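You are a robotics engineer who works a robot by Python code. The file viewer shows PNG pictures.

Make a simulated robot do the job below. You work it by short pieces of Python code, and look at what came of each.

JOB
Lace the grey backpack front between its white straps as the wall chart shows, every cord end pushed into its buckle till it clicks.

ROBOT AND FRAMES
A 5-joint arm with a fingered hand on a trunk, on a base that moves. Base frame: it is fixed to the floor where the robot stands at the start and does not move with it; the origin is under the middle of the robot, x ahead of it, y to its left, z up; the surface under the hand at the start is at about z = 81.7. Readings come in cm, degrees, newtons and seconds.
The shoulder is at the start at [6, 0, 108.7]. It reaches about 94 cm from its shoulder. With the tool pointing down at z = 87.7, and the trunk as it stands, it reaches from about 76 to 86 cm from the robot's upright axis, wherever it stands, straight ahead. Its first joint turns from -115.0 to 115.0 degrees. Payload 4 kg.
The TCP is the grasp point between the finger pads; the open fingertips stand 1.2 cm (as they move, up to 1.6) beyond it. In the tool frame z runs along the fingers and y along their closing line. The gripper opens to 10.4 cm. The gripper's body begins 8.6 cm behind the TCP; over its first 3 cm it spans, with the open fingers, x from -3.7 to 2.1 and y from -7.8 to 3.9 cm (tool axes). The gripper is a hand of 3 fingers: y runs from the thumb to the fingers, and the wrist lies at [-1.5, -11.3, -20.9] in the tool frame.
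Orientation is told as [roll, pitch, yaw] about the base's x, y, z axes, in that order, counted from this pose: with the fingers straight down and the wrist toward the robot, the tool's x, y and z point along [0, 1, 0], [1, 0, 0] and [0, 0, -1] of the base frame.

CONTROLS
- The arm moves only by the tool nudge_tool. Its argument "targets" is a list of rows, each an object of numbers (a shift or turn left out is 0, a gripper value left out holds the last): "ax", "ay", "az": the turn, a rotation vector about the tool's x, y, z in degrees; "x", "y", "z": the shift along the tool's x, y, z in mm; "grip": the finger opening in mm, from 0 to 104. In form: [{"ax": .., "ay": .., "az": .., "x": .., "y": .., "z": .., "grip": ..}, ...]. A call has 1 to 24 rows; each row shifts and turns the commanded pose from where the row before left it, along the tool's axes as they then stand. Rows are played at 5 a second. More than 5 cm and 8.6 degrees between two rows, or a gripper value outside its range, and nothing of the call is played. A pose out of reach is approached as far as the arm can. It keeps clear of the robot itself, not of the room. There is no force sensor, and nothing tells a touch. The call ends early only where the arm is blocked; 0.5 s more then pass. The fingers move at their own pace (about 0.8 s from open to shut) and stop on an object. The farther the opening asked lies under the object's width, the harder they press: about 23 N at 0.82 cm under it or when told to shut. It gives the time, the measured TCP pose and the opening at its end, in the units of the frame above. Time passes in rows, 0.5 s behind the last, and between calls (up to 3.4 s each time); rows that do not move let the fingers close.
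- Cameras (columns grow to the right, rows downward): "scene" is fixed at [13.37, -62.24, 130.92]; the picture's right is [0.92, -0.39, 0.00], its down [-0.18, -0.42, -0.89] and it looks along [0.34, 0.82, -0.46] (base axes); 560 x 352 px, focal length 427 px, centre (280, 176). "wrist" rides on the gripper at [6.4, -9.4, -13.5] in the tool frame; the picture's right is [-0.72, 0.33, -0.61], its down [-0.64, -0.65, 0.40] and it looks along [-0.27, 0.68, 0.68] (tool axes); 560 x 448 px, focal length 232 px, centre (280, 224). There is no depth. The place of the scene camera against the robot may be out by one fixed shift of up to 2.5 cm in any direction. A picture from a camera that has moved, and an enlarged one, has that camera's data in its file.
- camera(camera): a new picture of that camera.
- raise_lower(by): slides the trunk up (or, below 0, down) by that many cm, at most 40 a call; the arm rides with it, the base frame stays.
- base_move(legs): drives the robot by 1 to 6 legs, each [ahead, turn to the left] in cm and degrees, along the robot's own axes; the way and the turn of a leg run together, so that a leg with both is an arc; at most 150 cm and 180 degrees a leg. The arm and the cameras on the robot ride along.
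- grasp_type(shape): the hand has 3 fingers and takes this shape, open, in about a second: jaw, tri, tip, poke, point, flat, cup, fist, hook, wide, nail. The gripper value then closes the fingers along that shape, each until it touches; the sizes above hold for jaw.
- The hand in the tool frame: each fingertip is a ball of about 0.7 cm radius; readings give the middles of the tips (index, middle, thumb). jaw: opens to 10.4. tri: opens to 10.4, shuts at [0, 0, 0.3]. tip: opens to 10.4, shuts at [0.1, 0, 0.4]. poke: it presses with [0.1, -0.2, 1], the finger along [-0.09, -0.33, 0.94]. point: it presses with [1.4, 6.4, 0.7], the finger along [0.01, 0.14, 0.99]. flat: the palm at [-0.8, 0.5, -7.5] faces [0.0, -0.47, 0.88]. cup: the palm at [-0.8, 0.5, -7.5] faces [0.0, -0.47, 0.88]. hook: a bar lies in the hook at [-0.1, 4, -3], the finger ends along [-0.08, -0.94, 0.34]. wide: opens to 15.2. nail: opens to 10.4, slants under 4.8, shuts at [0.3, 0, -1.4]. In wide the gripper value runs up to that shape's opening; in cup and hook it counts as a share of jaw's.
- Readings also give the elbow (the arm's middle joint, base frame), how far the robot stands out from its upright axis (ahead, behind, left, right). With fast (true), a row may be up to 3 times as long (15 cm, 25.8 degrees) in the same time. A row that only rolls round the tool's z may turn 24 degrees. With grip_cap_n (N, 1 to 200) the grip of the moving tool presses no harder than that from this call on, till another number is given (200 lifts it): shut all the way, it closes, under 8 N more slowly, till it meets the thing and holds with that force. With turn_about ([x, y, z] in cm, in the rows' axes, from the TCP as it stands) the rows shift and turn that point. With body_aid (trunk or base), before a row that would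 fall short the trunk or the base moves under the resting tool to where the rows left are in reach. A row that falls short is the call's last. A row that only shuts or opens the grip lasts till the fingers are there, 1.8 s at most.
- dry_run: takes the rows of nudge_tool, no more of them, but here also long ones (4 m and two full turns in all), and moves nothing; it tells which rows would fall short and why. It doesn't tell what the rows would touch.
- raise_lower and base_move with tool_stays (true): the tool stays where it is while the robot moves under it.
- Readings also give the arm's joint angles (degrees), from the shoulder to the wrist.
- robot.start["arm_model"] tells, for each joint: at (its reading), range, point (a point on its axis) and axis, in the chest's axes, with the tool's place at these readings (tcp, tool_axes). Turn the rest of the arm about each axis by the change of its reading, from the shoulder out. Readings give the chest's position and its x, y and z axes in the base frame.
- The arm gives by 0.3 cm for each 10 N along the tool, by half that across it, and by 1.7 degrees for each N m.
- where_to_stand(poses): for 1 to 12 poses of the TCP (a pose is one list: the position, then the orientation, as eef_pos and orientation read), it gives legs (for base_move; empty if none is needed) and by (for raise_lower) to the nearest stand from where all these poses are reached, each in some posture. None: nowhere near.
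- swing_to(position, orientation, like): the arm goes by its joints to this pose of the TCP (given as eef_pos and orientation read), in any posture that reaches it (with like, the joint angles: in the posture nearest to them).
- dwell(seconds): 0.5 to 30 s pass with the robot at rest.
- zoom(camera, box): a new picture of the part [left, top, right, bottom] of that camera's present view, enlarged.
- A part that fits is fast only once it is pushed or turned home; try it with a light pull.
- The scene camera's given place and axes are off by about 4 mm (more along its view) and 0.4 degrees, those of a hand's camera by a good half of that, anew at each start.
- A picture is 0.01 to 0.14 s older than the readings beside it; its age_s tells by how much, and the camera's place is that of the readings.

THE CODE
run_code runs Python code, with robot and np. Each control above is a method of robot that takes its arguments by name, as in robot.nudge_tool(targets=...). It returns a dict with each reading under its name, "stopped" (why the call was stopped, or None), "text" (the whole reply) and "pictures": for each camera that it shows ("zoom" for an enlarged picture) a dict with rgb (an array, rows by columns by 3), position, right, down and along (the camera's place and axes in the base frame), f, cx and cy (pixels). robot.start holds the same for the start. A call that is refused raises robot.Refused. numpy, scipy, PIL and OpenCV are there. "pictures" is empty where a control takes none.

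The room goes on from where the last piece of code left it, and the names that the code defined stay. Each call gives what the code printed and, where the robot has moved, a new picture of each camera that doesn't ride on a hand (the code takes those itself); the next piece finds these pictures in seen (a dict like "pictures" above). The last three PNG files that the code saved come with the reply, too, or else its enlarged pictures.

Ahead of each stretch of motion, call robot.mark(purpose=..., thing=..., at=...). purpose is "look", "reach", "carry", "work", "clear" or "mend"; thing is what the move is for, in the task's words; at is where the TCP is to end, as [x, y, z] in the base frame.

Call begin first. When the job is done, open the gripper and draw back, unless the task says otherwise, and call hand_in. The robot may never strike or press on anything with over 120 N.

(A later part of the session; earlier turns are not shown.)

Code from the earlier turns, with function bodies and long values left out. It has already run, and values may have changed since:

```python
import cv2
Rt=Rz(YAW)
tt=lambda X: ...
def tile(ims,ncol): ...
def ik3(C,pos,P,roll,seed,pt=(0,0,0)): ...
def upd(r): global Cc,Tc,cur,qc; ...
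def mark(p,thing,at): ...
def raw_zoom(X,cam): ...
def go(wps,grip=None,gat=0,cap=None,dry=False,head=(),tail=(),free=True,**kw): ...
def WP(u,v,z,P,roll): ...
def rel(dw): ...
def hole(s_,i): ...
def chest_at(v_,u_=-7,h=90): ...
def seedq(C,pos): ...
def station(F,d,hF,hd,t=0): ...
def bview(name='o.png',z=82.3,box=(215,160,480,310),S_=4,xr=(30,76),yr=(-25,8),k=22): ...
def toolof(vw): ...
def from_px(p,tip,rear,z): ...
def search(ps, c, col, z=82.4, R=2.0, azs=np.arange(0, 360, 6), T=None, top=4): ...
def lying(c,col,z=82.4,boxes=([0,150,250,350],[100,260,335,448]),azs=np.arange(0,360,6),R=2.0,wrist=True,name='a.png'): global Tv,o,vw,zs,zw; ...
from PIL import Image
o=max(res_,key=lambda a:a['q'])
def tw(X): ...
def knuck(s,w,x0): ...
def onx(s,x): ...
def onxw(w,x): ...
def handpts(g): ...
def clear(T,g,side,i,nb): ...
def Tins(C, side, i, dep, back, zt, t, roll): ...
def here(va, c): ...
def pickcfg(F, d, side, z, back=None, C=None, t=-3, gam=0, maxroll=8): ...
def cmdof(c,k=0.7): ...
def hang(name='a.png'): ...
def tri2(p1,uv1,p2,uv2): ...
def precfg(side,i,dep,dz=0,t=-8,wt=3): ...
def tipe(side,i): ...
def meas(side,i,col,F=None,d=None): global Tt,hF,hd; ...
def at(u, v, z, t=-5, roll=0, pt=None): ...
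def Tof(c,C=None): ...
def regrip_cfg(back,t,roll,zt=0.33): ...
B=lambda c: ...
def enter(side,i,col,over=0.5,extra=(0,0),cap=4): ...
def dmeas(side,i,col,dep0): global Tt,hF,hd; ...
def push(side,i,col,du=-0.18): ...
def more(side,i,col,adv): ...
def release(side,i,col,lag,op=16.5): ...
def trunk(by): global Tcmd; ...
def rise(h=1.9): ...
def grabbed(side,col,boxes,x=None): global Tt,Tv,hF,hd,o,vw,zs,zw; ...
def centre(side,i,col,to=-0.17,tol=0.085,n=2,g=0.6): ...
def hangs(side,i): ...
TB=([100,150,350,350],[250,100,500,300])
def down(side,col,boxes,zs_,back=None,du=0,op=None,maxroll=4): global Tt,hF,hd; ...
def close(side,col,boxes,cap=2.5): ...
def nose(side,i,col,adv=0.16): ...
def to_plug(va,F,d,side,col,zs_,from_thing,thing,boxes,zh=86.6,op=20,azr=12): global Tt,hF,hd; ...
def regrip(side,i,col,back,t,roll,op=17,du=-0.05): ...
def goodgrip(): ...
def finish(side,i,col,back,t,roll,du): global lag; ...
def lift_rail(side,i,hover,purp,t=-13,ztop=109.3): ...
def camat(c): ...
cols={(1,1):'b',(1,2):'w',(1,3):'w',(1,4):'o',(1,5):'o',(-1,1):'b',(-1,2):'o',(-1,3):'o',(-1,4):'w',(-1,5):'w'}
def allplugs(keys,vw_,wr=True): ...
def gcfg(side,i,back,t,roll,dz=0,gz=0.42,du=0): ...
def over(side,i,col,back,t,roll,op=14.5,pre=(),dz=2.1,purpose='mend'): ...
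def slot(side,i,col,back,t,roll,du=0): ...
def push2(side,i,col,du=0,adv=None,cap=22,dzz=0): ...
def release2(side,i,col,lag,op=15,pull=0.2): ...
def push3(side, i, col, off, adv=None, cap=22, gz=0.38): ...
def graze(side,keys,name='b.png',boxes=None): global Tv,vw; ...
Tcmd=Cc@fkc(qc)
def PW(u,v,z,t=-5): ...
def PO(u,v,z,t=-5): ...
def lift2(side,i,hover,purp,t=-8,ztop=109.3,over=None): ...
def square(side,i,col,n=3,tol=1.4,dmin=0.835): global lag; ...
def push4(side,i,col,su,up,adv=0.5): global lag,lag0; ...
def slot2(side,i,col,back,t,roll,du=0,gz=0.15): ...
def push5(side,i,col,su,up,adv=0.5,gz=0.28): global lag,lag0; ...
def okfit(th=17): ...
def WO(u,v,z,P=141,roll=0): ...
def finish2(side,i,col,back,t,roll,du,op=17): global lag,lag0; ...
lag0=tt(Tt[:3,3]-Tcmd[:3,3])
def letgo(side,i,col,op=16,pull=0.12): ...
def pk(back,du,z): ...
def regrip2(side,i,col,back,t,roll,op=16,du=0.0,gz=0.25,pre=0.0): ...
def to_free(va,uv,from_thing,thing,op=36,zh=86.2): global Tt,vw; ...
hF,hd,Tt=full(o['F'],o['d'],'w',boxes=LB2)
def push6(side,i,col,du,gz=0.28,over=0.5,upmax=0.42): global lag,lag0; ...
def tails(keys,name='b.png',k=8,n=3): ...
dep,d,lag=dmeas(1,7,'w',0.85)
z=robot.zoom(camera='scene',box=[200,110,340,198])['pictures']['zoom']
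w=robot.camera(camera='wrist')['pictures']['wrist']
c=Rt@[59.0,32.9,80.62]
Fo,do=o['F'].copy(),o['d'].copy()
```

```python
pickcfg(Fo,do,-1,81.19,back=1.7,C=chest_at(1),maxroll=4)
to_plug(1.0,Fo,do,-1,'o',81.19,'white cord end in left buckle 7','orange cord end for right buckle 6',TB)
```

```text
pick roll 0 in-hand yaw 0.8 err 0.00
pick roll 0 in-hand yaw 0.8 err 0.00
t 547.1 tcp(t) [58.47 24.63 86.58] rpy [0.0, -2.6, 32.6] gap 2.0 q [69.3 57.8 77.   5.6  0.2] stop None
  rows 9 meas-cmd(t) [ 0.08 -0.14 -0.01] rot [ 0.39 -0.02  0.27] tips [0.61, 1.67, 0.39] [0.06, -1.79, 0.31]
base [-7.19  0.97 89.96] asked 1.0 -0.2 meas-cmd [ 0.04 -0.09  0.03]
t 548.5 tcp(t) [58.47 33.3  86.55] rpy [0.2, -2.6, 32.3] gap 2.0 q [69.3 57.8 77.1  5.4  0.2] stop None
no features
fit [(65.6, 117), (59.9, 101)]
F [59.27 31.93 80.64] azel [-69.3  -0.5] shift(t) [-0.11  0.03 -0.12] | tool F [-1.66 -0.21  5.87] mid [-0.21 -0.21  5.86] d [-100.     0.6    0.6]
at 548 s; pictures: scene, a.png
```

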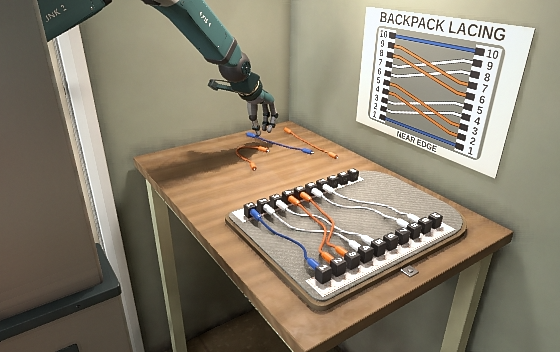

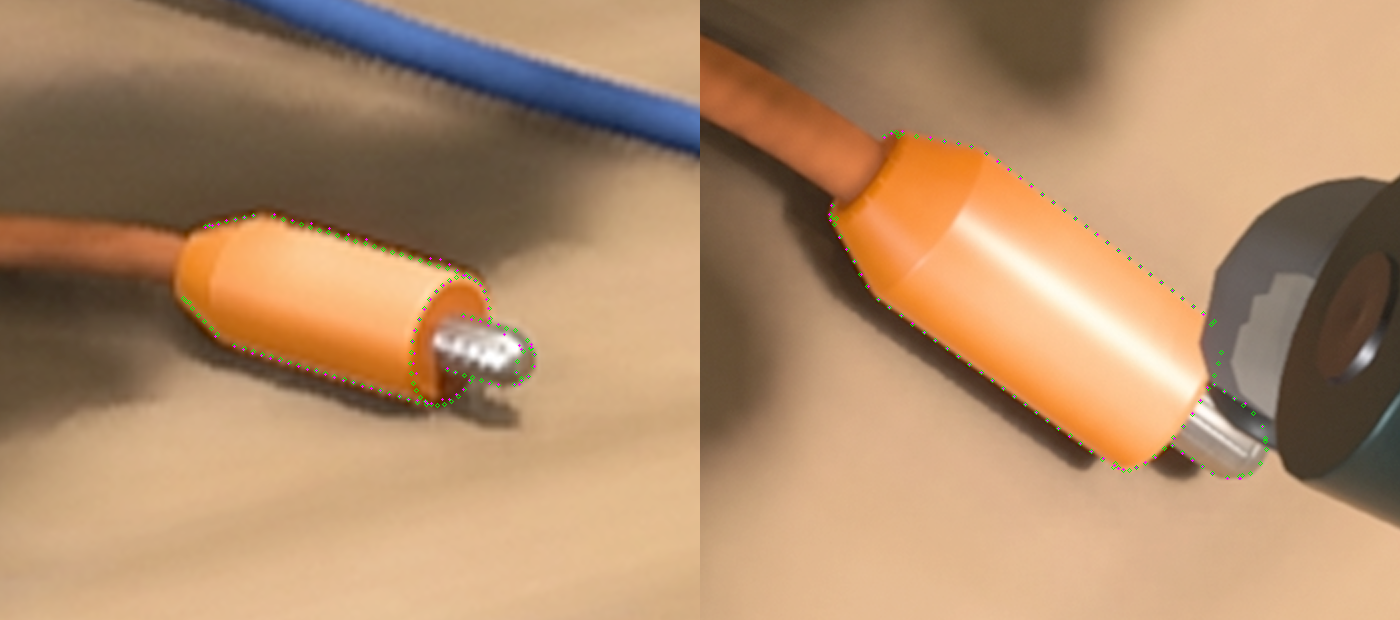

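```python
bview('o.png')
down(-1,'o',TB,81.17,back=1.7)
```

```text
pick roll 0 in-hand yaw -0.0 err 0.00
t 549.7 tcp(t) [58.72 33.28 81.25] rpy [0.3, -2.6, 32.3] gap 2.05 q [69.3 64.4 74.   1.9  0.2] stop None
  rows 5 meas-cmd(t) [ 0.2  -0.17  0.08] rot [0.37 0.32 0.32] tips [0.61, 1.67, 0.39] [0.06, -1.79, 0.31]
no features
fit [(49.2, 98), (28.4, 62)] q 54 sd [0.03 0.07 0.03 0.46 0.51]
F [59.27 31.93 80.63] azel [-68.6  -0.6] shift(t) [0.02 0.01 0.03] | tool F [-1.6   0.07  0.73] mid [-0.15  0.04  0.71] d [-100.     1.6    0.8]
[58.62 33.4  81.36] [58.52 33.45 81.17] [[0.61, 1.67, 0.39], [-1.11, 1.7, 0.43], [0.06, -1.79, 0.31]]
at 550 s; pictures: scene, o.png, a.png
```

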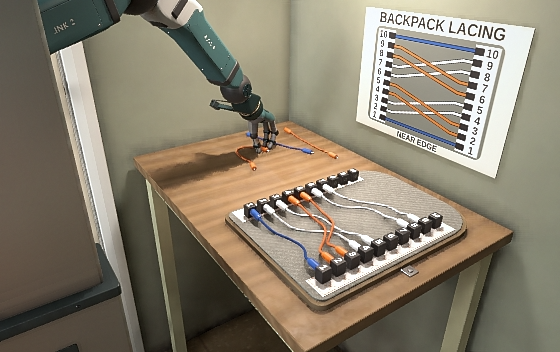

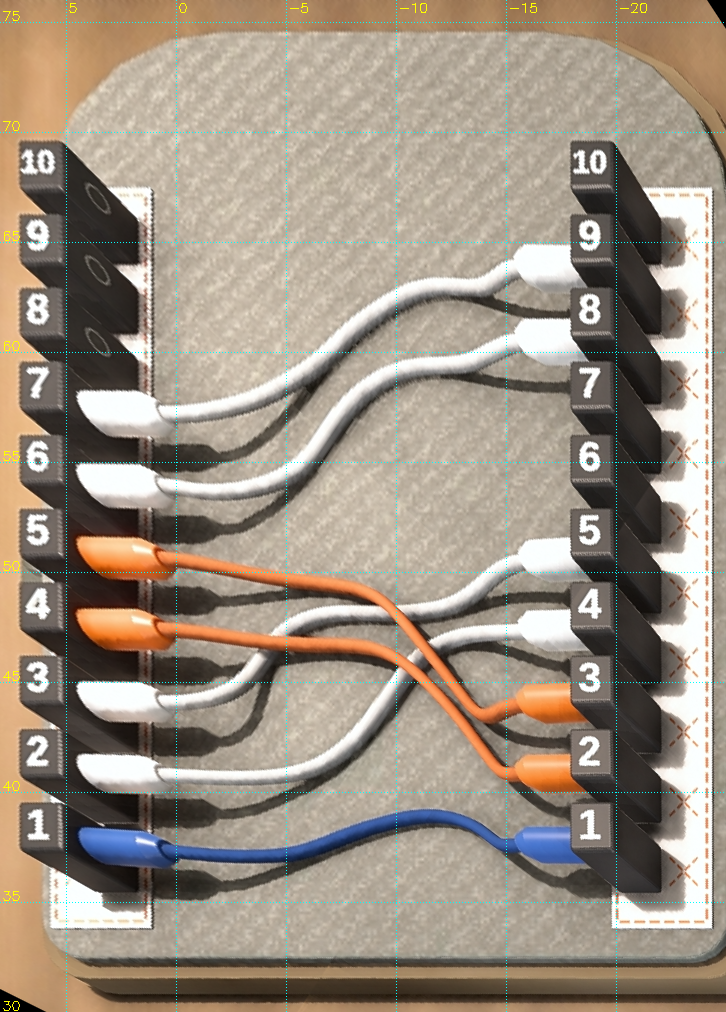

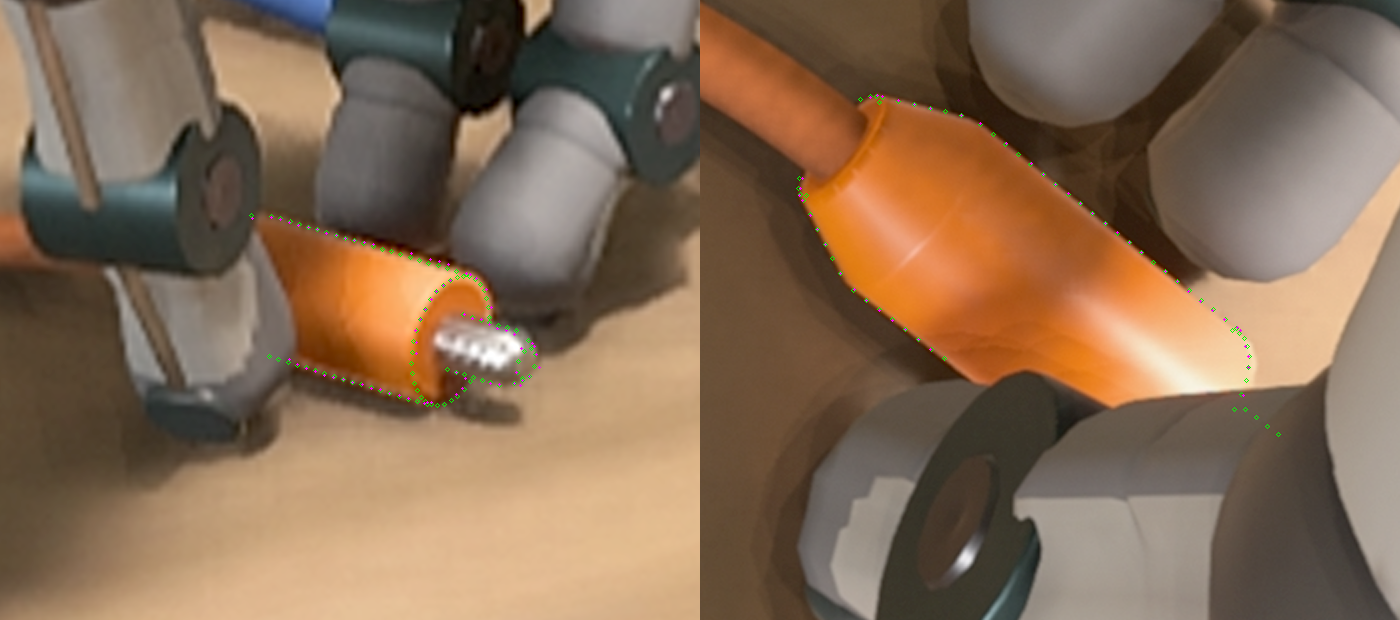

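```python
close(-1,'o',TB); goodgrip()
```

```text
t 550.8 tcp(t) [58.71 33.28 81.22] rpy [0.3, -2.6, 32.3] gap 1.09 q [69.3 64.5 74.   1.9  0.2] stop None
  rows 1 meas-cmd(t) [ 0.19 -0.17  0.05] rot [0.37 0.32 0.32] tips [0.59, 1.09, 0.4] [-0.01, -1.33, 0.24]
no features
fit [(51.2, 93), (24.4, 47)] q 55 sd [0.03 0.08 0.04 0.53 0.57]
fit [(49.8, 93), (24.8, 45)] q 54 sd [0.03 0.08 0.04 0.53 0.57]
fit [(50.7, 93), (24.5, 47)] q 54 sd [0.03 0.08 0.04 0.54 0.57]
F [59.17 31.87 80.64] azel [-69.3  -0.3] shift(t) [0.03 0.01 0.03] | tool F [-1.62 -0.04  0.68] mid [-0.17 -0.04  0.68] d [-100.     0.5    0.3]
[58.61 33.39 81.33] [58.52 33.45 81.17] [[0.59, 1.09, 0.4], [-1.09, 1.23, 0.33], [-0.01, -1.33, 0.24]]
grip ok True
at 551 s; pictures: scene, a.png
```

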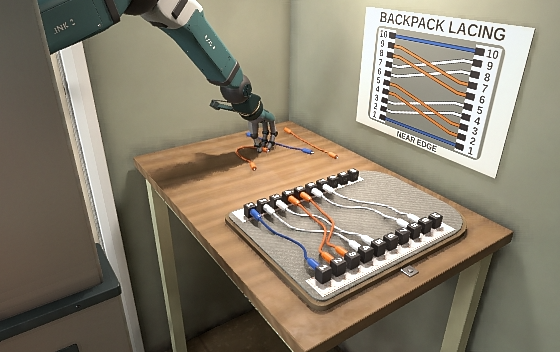

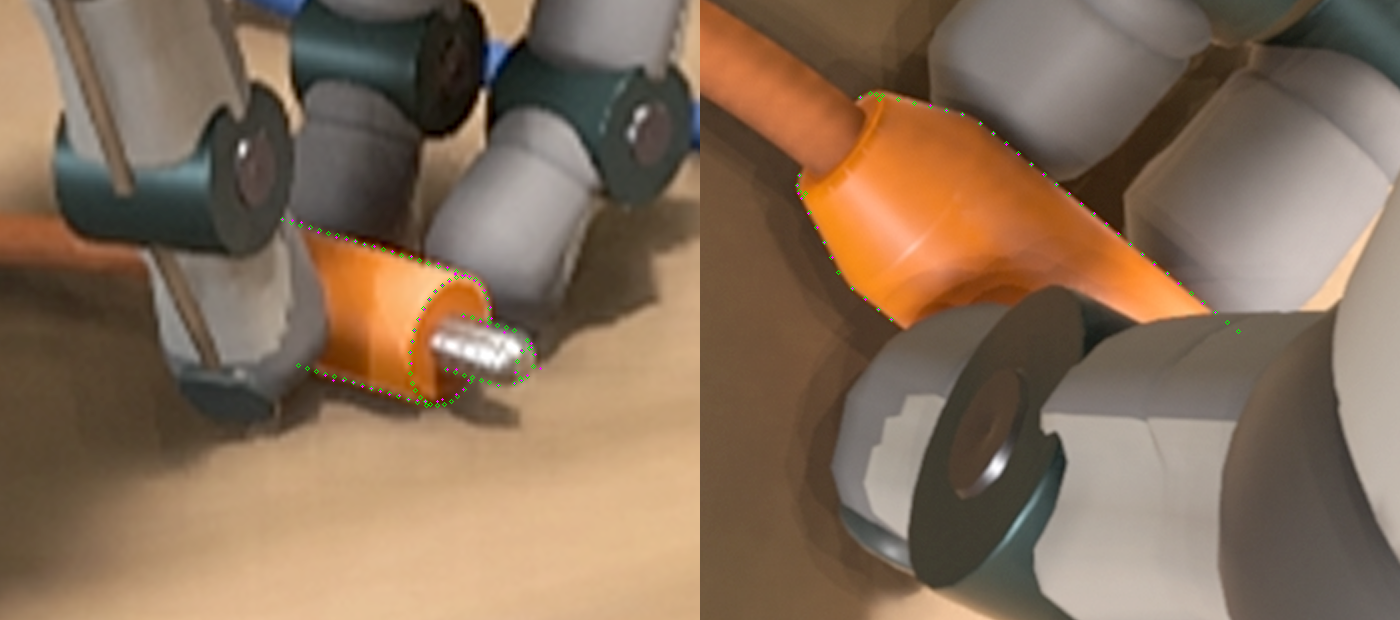

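```python
H,dH=hole(-1,6); va,m=station(H+(0.17-.88)*dH,dH,hF,hd,t=-3); print(va,m)
for W in [(66.8,-6.5,109.3),(66.8,-7.2,105.6),(67.5,-13,101),(67.3,-17.3,95.5),(61.7,-17.8,90.3)]:
    q,e=ik3(chest_at(va),Rt@np.array(W),140,0,seedq(chest_at(va),Rt@np.array(W))); print(W,np.round(q,1),round(e,3))
lift2(-1,6,(66.8,-6.5),'orange cord end to right buckle 6',t=-3,ztop=109.3,over=(52.5,25.5))
```

```text
-24.506537091042645 0.013768717373854322
(66.8, -6.5, 109.3) [81.9 46.3 58.8 34.9  0. ] 0.0
(66.8, -7.2, 105.6) [82.5 47.7 62.3 30.   0. ] 0.0
(67.5, -13, 101) [86.9 50.6 64.7 24.7  0. ] 0.0
(67.3, -17.3, 95.5) [90.2 54.2 67.4 18.3  0. ] 0.0
(61.7, -17.8, 90.3) [90.7 50.6 84.5  4.9  0. ] 0.0
-24.506537091042645 0.013768717373854322
t 554.5 tcp(t) [ 66.81  18.96 109.42] rpy [0.2, -2.7, 19.5] gap 1.15 q [81.9 46.9 57.3 36.1  0.5] stop None
  rows 16 meas-cmd(t) [ 0.14 -0.01  0.12] rot [0.29 0.18 0.42] tips [0.59, 1.09, 0.4] [-0.01, -1.33, 0.24]
gap 1.15
base [ -7.16 -24.54  89.91] asked -24.8 0.1 meas-cmd [0.17 0.12 0.2 ]
t 557.2 tcp(t) [ 66.83  -6.52 109.5 ] rpy [0.1, -2.8, 19.5] gap 1.15 q [82.  46.7 57.6 35.9  0.4] stop None
at 558 s; pictures: scene
```

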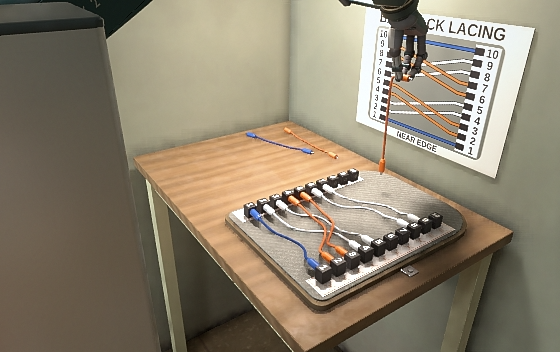

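```python
p1,p2=hang()
```

```text
at 559 s; pictures: a.png
```

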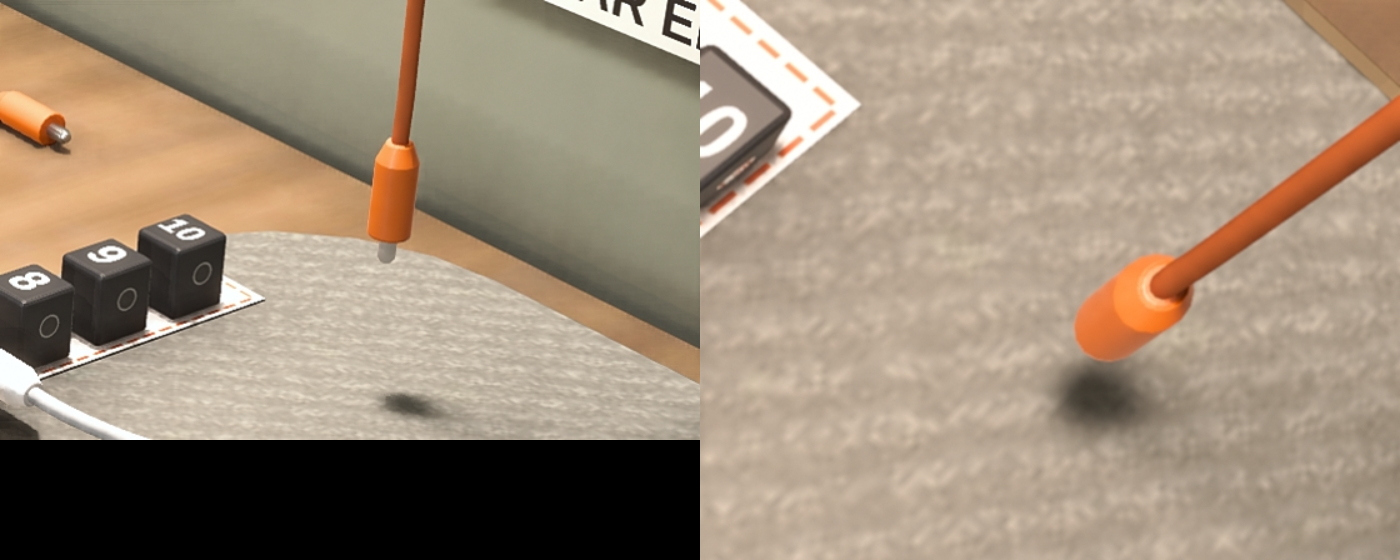

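```python
W=[WP(*w,140,0) for w in [(66.8,-7.2,105.6),(67.5,-13,101),(67.3,-17.3,95.5),(61.3,-17.8,90.3)]]
c5=precfg(-1,6,-0.5,2.3,-3); c6=precfg(-1,6,-0.5,0,-3); print(precfg.m,tt(c6[:3]),c6[3:])
go(W+[c5,c6],step=1.9,free=False)
meas(-1,6,'o')
```

```text
0.12499868906527516 [ 52.74 -16.8   84.01] [139.98  -0.02]
t 563.4 tcp(t) [ 52.64 -16.68  84.03] rpy [0.3, -2.8, 11.8] gap 1.0 q [ 89.6  48.3 104.5 -12.7   0.5] stop None
  rows 22 meas-cmd(t) [-0.09  0.12  0.02] rot [0.2  0.32 0.33] tips [0.59, 1.09, 0.4] [-0.01, -1.33, 0.24]
located by 9 dv [ 0.03  0.1  -0.13  0.04  0.02 -0.05] sd [0.01 0.01 0.02] rms 0.63
fit [(43.3, 76), (24.9, 45)] q 50 sd [0.02 0.02 0.02 0.49 0.54]
F [ 52.65 -18.21  83.34] azel [-88.8  -1.7] shift(t) [ 0. -0.  0.] | tool F [-1.59 -0.03  0.75] mid [-0.14 -0.06  0.71] d [-99.9   2.    2.5]
pin tip: du -0.08 dz -0.01 depth -0.71  angle 2.0
  true-cmd [-0.09  0.18  0.09] [[0.59, 1.09, 0.4], [-1.09, 1.21, 0.36], [-0.01, -1.33, 0.24]]
at 563 s; pictures: scene, a.png
```

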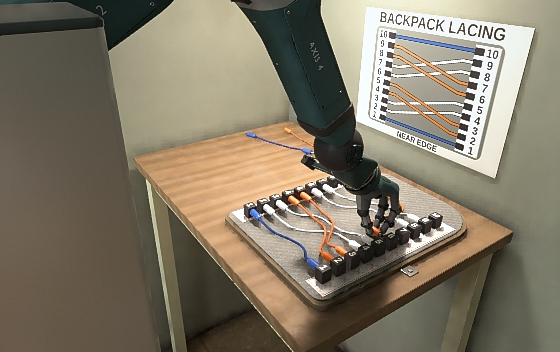

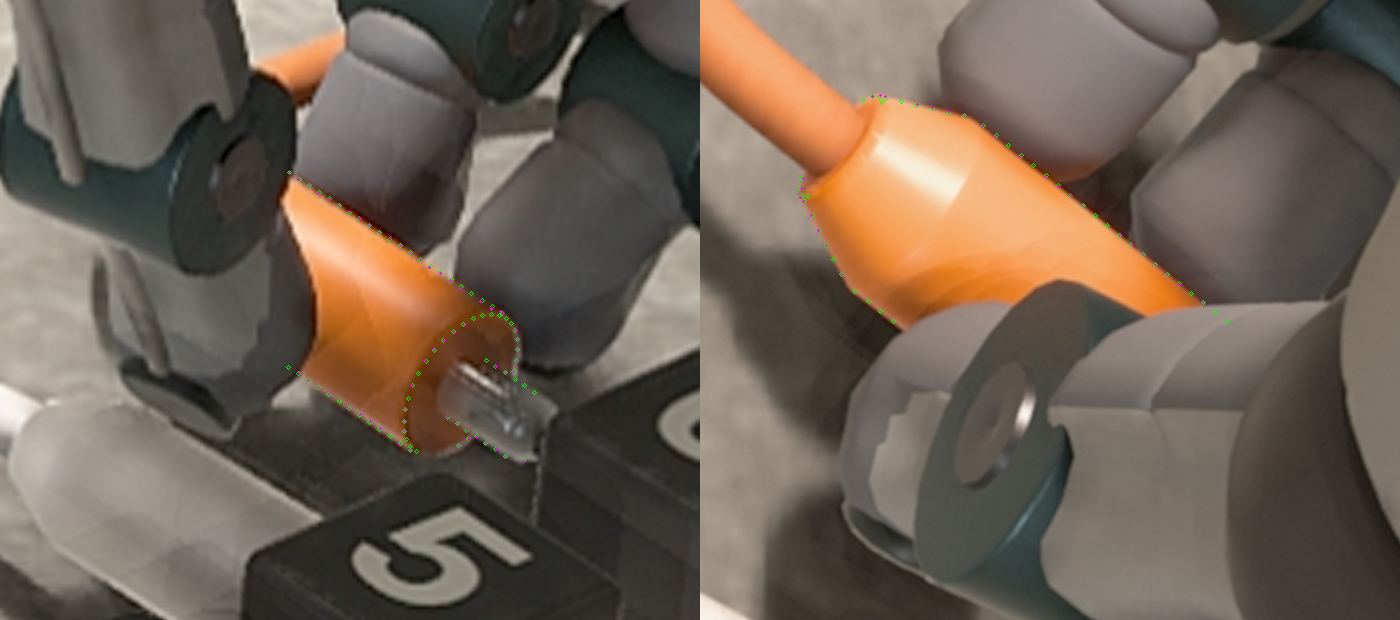

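```python
mark('work','orange cord end into right buckle 6',hole(-1,6)[0]-1.7*hole(-1,6)[1]+[0,0,0.7])
if centre(-1,6,'o',tol=0.09,g=0.8): enter(-1,6,'o',over=0.42,cap=3)
```

```text
t 564.2 tcp(t) [ 52.69 -17.26  84.13] rpy [0.3, -2.7, 11.4] gap 1.0 q [ 90.1  48.4 104.1 -12.4   0.5] stop None
  rows 2 meas-cmd(t) [-0.14  0.09  0.13] rot [0.3  0.3  0.22] tips [0.59, 1.09, 0.4] [-0.01, -1.33, 0.24]
located by 9 dv [ 0.07  0.12 -0.1   0.01  0.03 -0.06] sd [0.01 0.01 0.02] rms 0.64
fit [(37.2, 59), (23.1, 45)] q 45 sd [0.02 0.02 0.02 0.51 0.6 ]
F [ 52.78 -18.73  83.4 ] azel [-89.6  -1.5] shift(t) [-0. -0. -0.] | tool F [-1.59 -0.04  0.74] mid [-0.14 -0.06  0.71] d [-100.     1.5    2.2]
pin tip: du 0.03 dz 0.05 depth -0.19  angle 1.5
  true-cmd [-0.02  0.2   0.15] [[0.59, 1.09, 0.4], [-1.09, 1.21, 0.36], [-0.01, -1.33, 0.24]]
t 564.9 tcp(t) [ 52.65 -17.66  84.22] rpy [0.3, -2.9, 10.7] gap 1.08 q [ 90.6  48.4 104.3 -12.6   0.5] stop None
  rows 3 meas-cmd(t) [-0.12  0.29  0.25] rot [0.1  0.29 0.34] tips [0.45, 1.1, 0.25] [-0.01, -1.33, 0.24]
located by 8 dv [ 0.09 -0.02 -0.11 -0.01 -0.   -0.09] sd [0.02 0.01 0.02] rms 0.63
fit [(25.8, 42), (27.3, 49)] q 39 sd [0.02 0.03 0.02 0.98 1.18]
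F [ 52.74 -19.01  83.36] azel [-88.7  -2.7] shift(t) [ 0. -0.  0.] | tool F [-1.42 -0.03  0.73] mid [ 0.03 -0.09  0.67] d [-99.8   3.8   4.3]
pin tip: du 0.00 dz -0.01 depth 0.08  angle 3.0
  true-cmd [-0.02  0.36  0.14] [[0.45, 1.1, 0.25], [-1.1, 1.11, 0.34], [-0.01, -1.33, 0.24]]
at 565 s; pictures: scene, a.png
```

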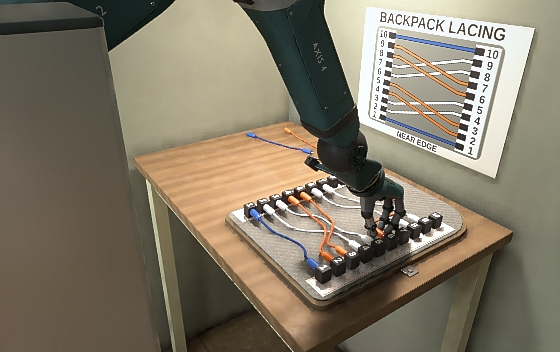

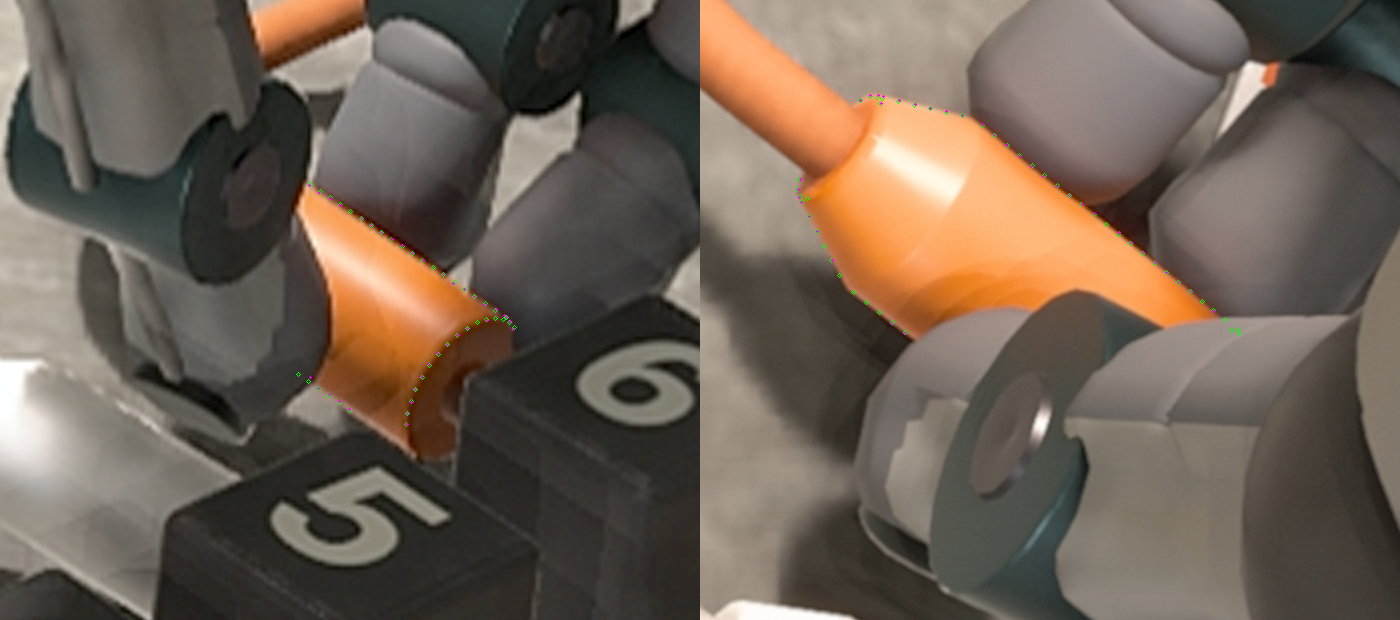

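```python
go([rel(Rt@[0.0,-0.2,-0.03])],step=0.25,ease=False,free=False,cap=4); meas(-1,6,'o',o['F']+0.1*o['d'],o['d'])
```

```text
t 565.6 tcp(t) [ 52.74 -17.84  84.18] rpy [0.2, -2.9, 10.7] gap 1.0 q [ 90.8  48.4 104.3 -12.5   0.3] stop None
  rows 1 meas-cmd(t) [-0.04  0.31  0.24] rot [0.1  0.22 0.14] tips [0.66, 1.03, 0.3] [0.0, -1.15, 0.26]
located by 8 dv [ 0.12  0.03 -0.15  0.02  0.06 -0.09] sd [0.01 0.01 0.02] rms 0.72
fit [(20.3, 34), (24.0, 41)] q 33 sd [0.02 0.03 0.02 0.79 1.04]
F [ 52.74 -19.01  83.31] azel [-87.   -1.2] shift(t) [-0.01 -0.   -0.01] | tool F [-1.2  -0.04  0.81] mid [ 0.25 -0.14  0.78] d [-99.7   6.9   2.2]
pin tip: du 0.03 dz -0.04 depth 0.09  angle 3.2
  true-cmd [-0.02  0.34  0.18] [[0.66, 1.03, 0.3], [-1.1, 1.11, 0.34], [0.0, -1.15, 0.26]]
at 566 s; pictures: scene, a.png
```

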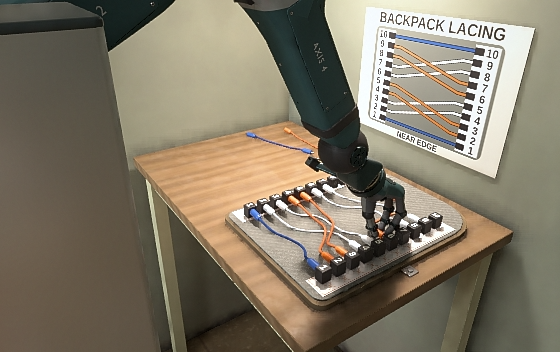

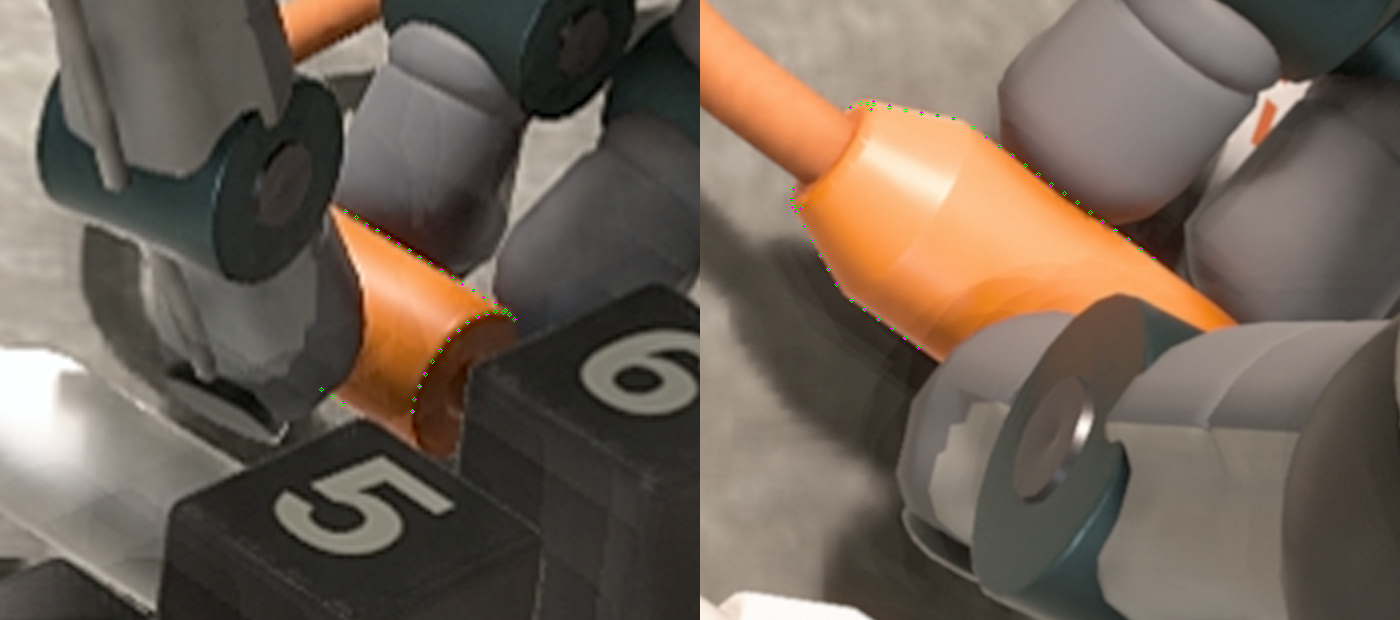

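```python
H,dH=hole(-1,6)
z1=raw_zoom(H,'scene'); z2=raw_zoom(H,'wrist')
Image.fromarray(tile([cv2.resize(z1['rgb'],None,fx=1.6,fy=1.6,interpolation=cv2.INTER_CUBIC),cv2.resize(z2['rgb'],None,fx=1.6,fy=1.6,interpolation=cv2.INTER_CUBIC)],2)).save('b.png')
for tp in cur['fingertips']: print(tt(Tt[:3,:3]@tp+Tt[:3,3]))
print(tt(H),tt(o['F']),tt(o['F']+0.88*o['d']))
bview('o.png',xr=(45,76))
```

```text
[ 53.81 -17.17  83.87]
[ 53.86 -18.93  83.83]
[ 51.62 -17.79  83.8 ]
[ 52.75 -19.8   83.33] [ 52.74 -19.01  83.31] [ 52.78 -19.89  83.29]
at 566 s; pictures: b.png, o.png
```

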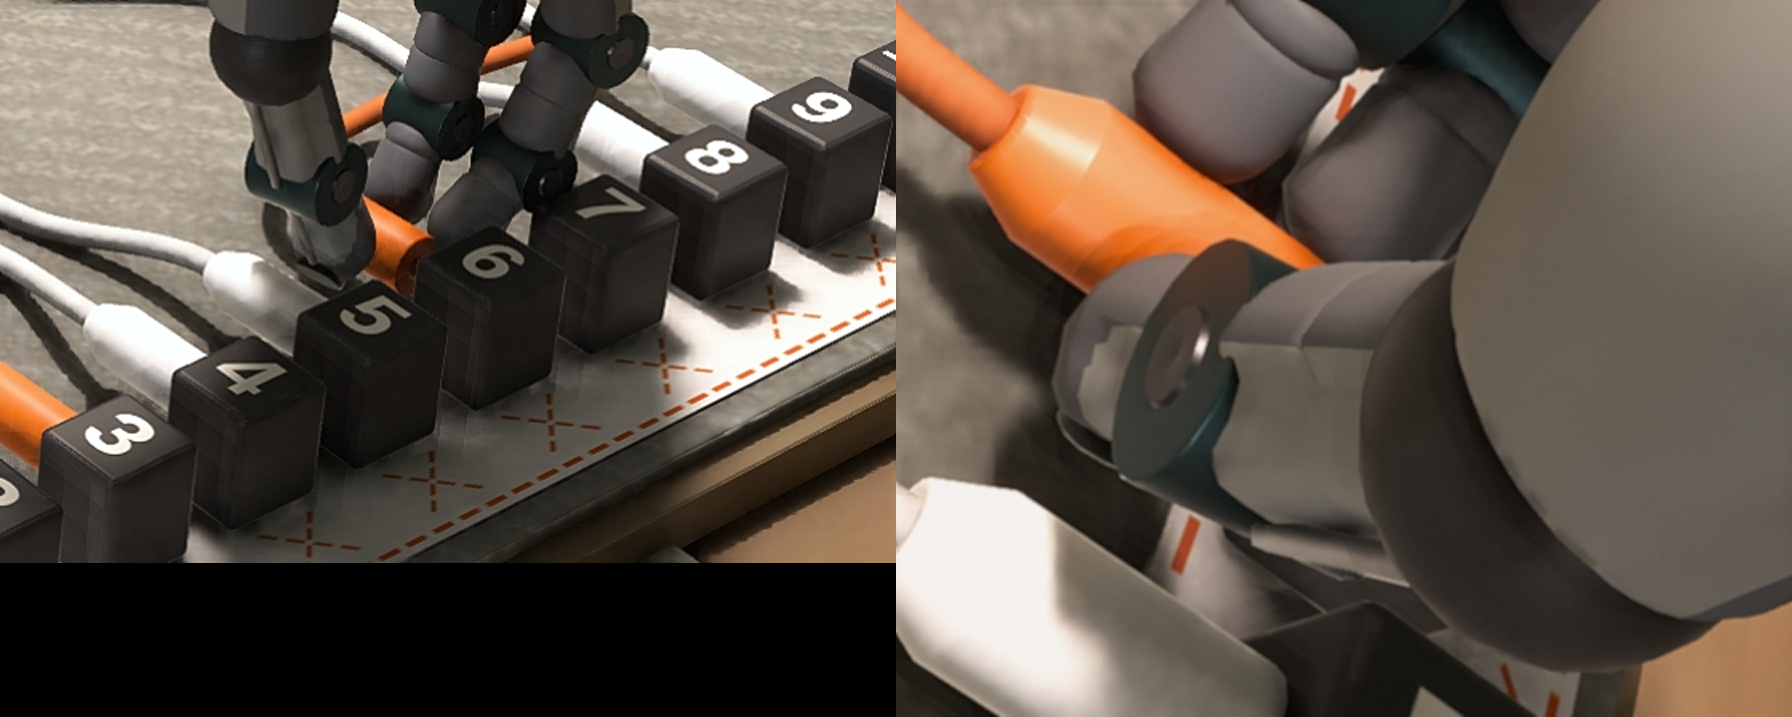

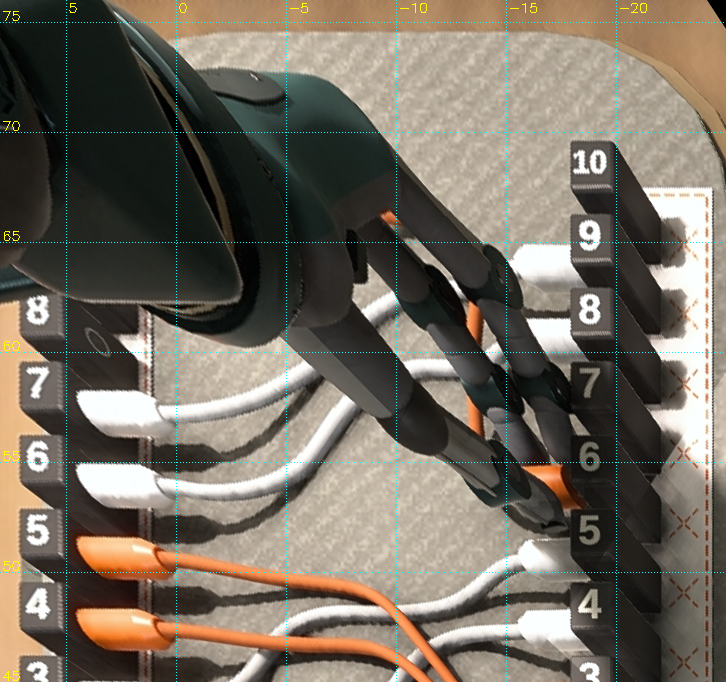

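```python
go([rel(Rt@[0.03,-0.12,0.08])],step=0.2,ease=False,free=False,cap=4); meas(-1,6,'o',o['F']+0.05*o['d'],o['d'])
```

```text
t 566.1 tcp(t) [ 52.73 -17.87  84.2 ] rpy [0.1, -3.0, 10.8] gap 1.02 q [ 90.8  48.3 104.3 -12.6   0.2] stop None
  rows 1 meas-cmd(t) [-0.07  0.4   0.18] rot [ 0.    0.14 -0.08] tips [0.66, 1.03, 0.3] [0.0, -1.15, 0.26]
located by 8 dv [ 0.13  0.03 -0.15  0.02  0.06 -0.09] sd [0.01 0.01 0.02] rms 0.72
fit [(20.2, 33), (20.5, 43)] q 29 sd [0.02 0.03 0.02 1.03 1.16]
F [ 52.74 -19.02  83.3 ] azel [-88.3   0.1] shift(t) [ 0. -0.  0.] | tool F [-1.18 -0.04  0.84] mid [ 0.27 -0.11  0.84] d [-99.9   4.8  -0.1]
pin tip: du 0.01 dz -0.02 depth 0.10  angle 1.7
  true-cmd [-0.05  0.42  0.13] [[0.66, 1.03, 0.3], [-1.1, 1.11, 0.34], [0.0, -1.15, 0.26]]
at 566 s; pictures: scene, a.png
```

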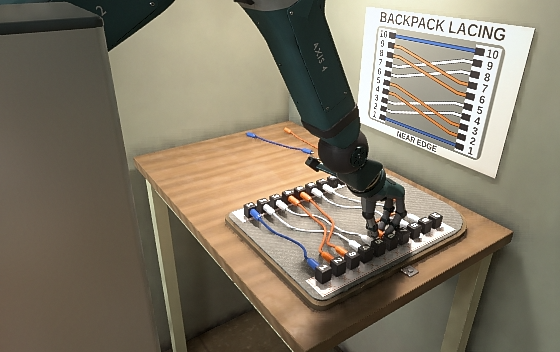

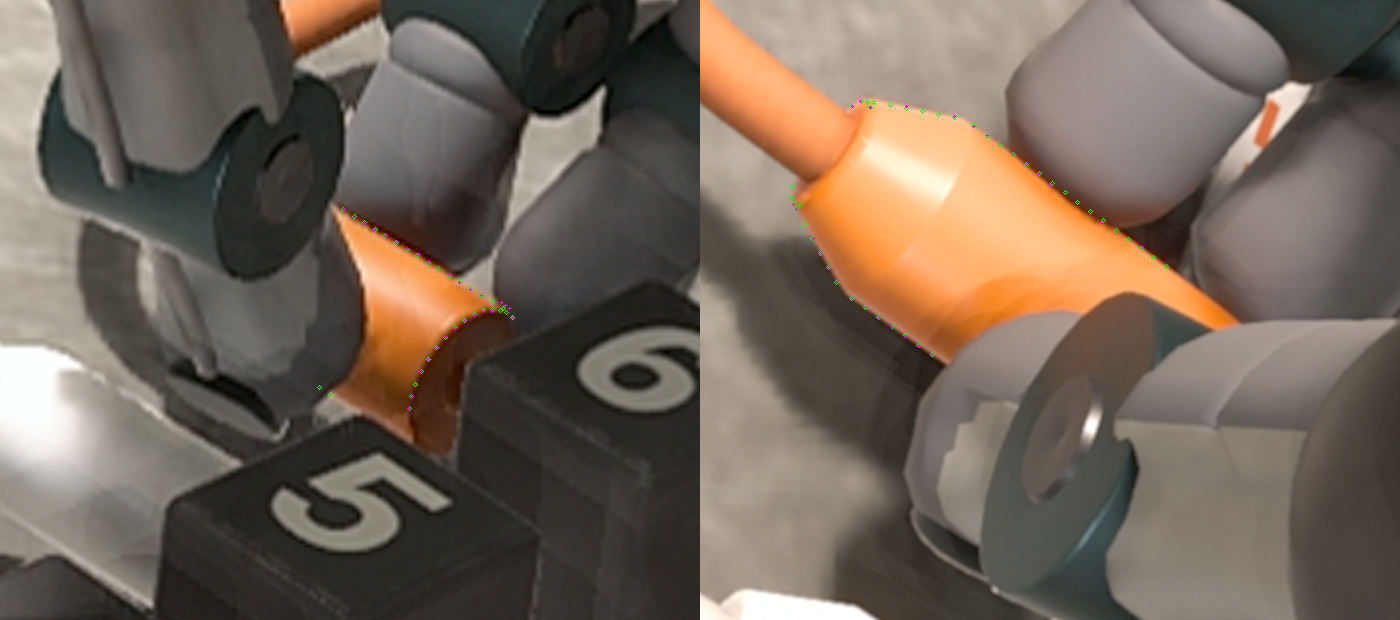

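```python
regrip2(-1,6,'o',2.3,-3,-5,op=16)
```

```text
t 568.4 tcp(t) [ 52.64 -16.41  83.61] rpy [-3.0, -2.4, 16.2] gap 1.61 q [ 89.2  49.  103.9 -12.5  -4.5] stop None
  rows 6 meas-cmd(t) [-0.08  0.3   0.16] rot [0.48 0.23 0.25] tips [0.64, 1.5, 0.32] [-0.01, -1.56, 0.31]
located by 8 dv [ 0.18  0.02 -0.13 -0.01  0.   -0.11] sd [0.01 0.01 0.02] rms 0.82
fit [(32.0, 56), (17.4, 38)] q 35 sd [0.03 0.02 0.02 0.55 0.54]
F [ 52.74 -19.02  83.21] azel [-88.8   6.7] shift(t) [0.01 0.   0.01] | tool F [-2.5  -0.1   0.53] mid [-1.05 -0.03  0.64] d [-99.6  -4.9  -7. ]
pin tip: du 0.00 dz -0.02 depth 0.10  angle 6.8
  true-cmd [-0.09  0.21  0.17] [[0.64, 1.5, 0.32], [-1.09, 1.49, 0.42], [-0.01, -1.56, 0.31]]
at 568 s; pictures: scene, a.png
```

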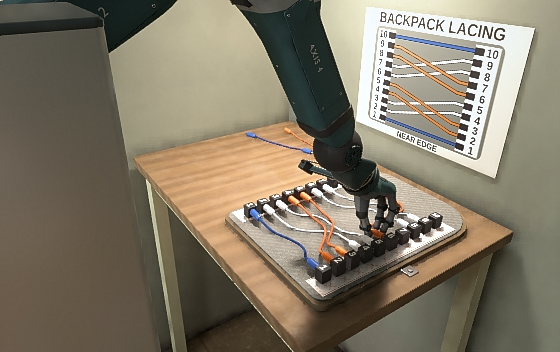

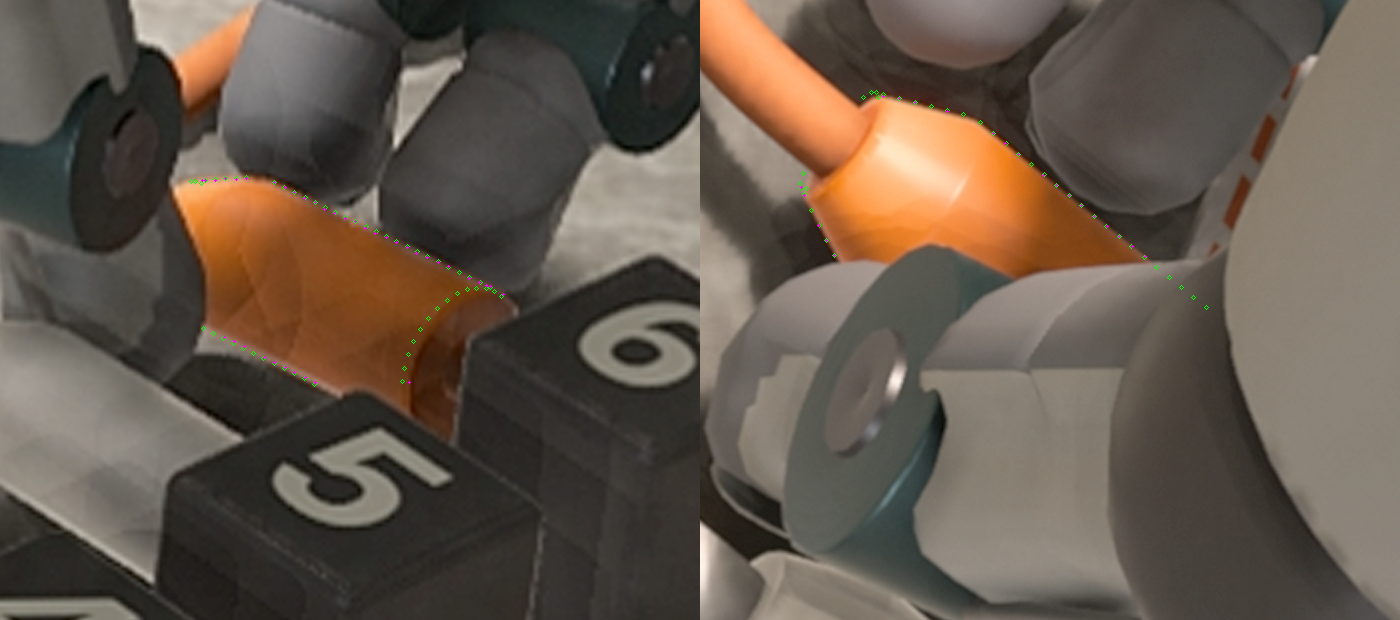

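```python
def push6(side,i,col,du,gz=0.28,over=0.5,upmax=0.42,x0=None,kup=3.0):
    global lag0,lag
    lag0=tt(Tt[:3,3]-Tcmd[:3,3]); dep=tipe(side,i)[1]; d=tt(o['d']); mid=hF-(1.6 if side>0 else 2.1)*hd
    e=tt(Tt[:3,:3]@np.array([0,mid[1]+0.05,mid[2]-gz])); h=np.array([e[0]*0.7,0 if x0 is None else hF[0]-x0,e[2]*0.9]); head=[]
    if np.abs(h).max()>0.07: go([rel(Rt@h)],step=0.45,ease=False,free=False,cap=22,tail=[dict(grip=0)])
    else: head=[dict(grip=0)]
    up=np.clip(d[2]*kup,-0.2,upmax); su=np.clip(d[0]*2.6,-0.25,0.25)+du; adv=0.86-dep+over
    go([rel(Rt@[su*0.8,side*0.2,up*0.9]),rel(Rt@[su,side*0.5,up]),rel(Rt@[su,side*adv,up])],step=0.25,ease=False,free=False,head=head,cap=22)
    dep,d,lag=dmeas(side,i,col,0.75); print('lag',lag-lag0); return dep
push6(-1,6,'o',-0.15,x0=-2.3,upmax=0.5,kup=3.6)
```

```text
t 569.5 tcp(t) [ 52.66 -16.68  83.23] rpy [-3.0, -2.6, 16.0] gap 0.66 q [ 89.3  49.5 103.5 -12.7  -4.6] stop None
  rows 2 meas-cmd(t) [-0.1   0.23  0.14] rot [0.29 0.2  0.3 ] tips [0.61, 0.98, 0.3] [0.01, -1.0, 0.3]
t 571.2 tcp(t) [ 52.58 -17.27  83.5 ] rpy [-2.8, -2.4, 15.1] gap 0.57 q [ 90.1  49.  103.9 -12.4  -4.3] stop None
  rows 7 meas-cmd(t) [-0.09  0.91 -0.01] rot [ 0.47  0.41 -0.03] tips [0.63, 1.11, 0.43] [0.19, -0.88, 0.25]
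located by 7 dv [ 0.02 -0.01  0.02  0.03 -0.    0.02] sd [0.01 0.01 0.02] rms 0.44
fit [(15.7, 28), (10.0, 20)] q 19 sd [0.02 0.02 0.02 0.69 0.61]
F [ 52.79 -19.39  83.25] azel [-91.4   4.1] shift(t) [ 0. -0.  0.] | tool F [-2.19 -0.06  0.46] mid [-0.75  0.06  0.49] d [-99.6  -8.   -2.5]
pin tip: du 0.01 dz -0.02 depth 0.47  angle 4.3
  true-cmd [0.03 1.   0.09] [[0.63, 1.11, 0.43], [-0.98, 1.2, 0.54], [0.19, -0.88, 0.25]]
lag [ 0.12  0.79 -0.08]
at 571 s; pictures: scene, a.png
```

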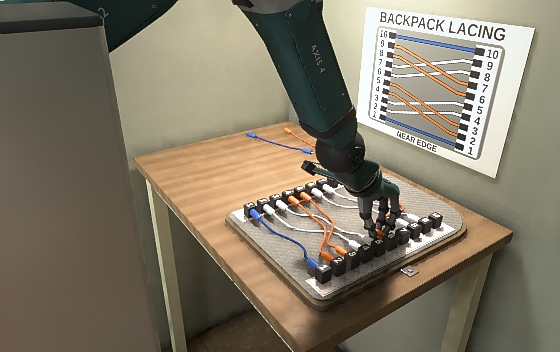

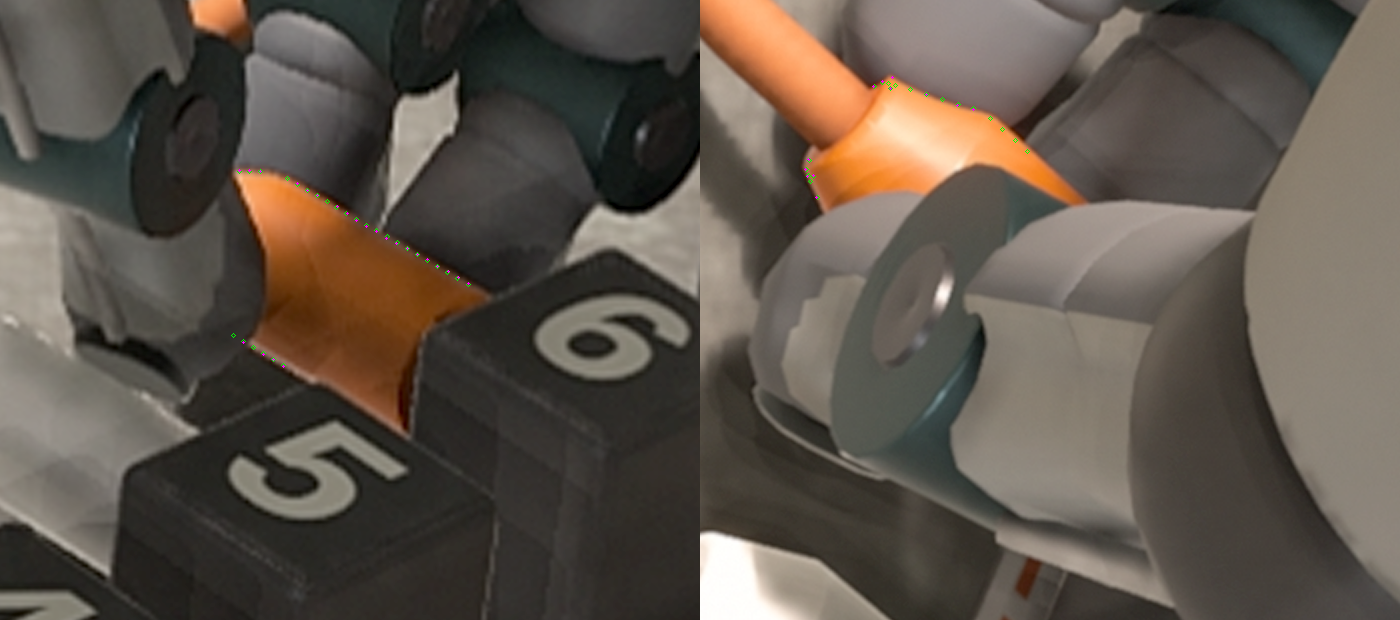

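```python
go([rel(Rt@[-0.07,0.18,0.18]),rel(Rt@[-0.12,0.08,0.3])],step=0.25,ease=False,free=False)
dep,d,lag=dmeas(-1,6,'o',0.8); print('lag',lag-lag0)
```

```text
t 571.8 tcp(t) [ 52.62 -17.55  83.74] rpy [-2.9, -2.5, 15.0] gap 0.56 q [ 90.1  48.7 104.1 -12.4  -4.3] stop None
  rows 2 meas-cmd(t) [ 0.07  0.51 -0.07] rot [0.36 0.45 0.05] tips [0.63, 1.11, 0.43] [0.19, -0.88, 0.25]
located by 7 dv [-0.04  0.01  0.    0.02 -0.07 -0.06] sd [0.01 0.01 0.02] rms 0.45
fit [(13.4, 24), (9.5, 18)] q 17 sd [0.02 0.02 0.02 0.68 0.66]
F [ 52.78 -19.77  83.3 ] azel [-90.    0.9] shift(t) [ 0.01 -0.    0.01] | tool F [-2.28 -0.    0.6 ] mid [-0.83  0.08  0.55] d [-99.8  -5.5   3. ]
pin tip: du 0.02 dz -0.02 depth 0.85  angle 0.9
  true-cmd [ 0.08  0.6  -0.03] [[0.63, 1.11, 0.43], [-0.98, 1.2, 0.54], [0.19, -0.88, 0.25]]
lag [ 0.17  0.39 -0.2 ]
at 572 s; pictures: scene, a.png
```

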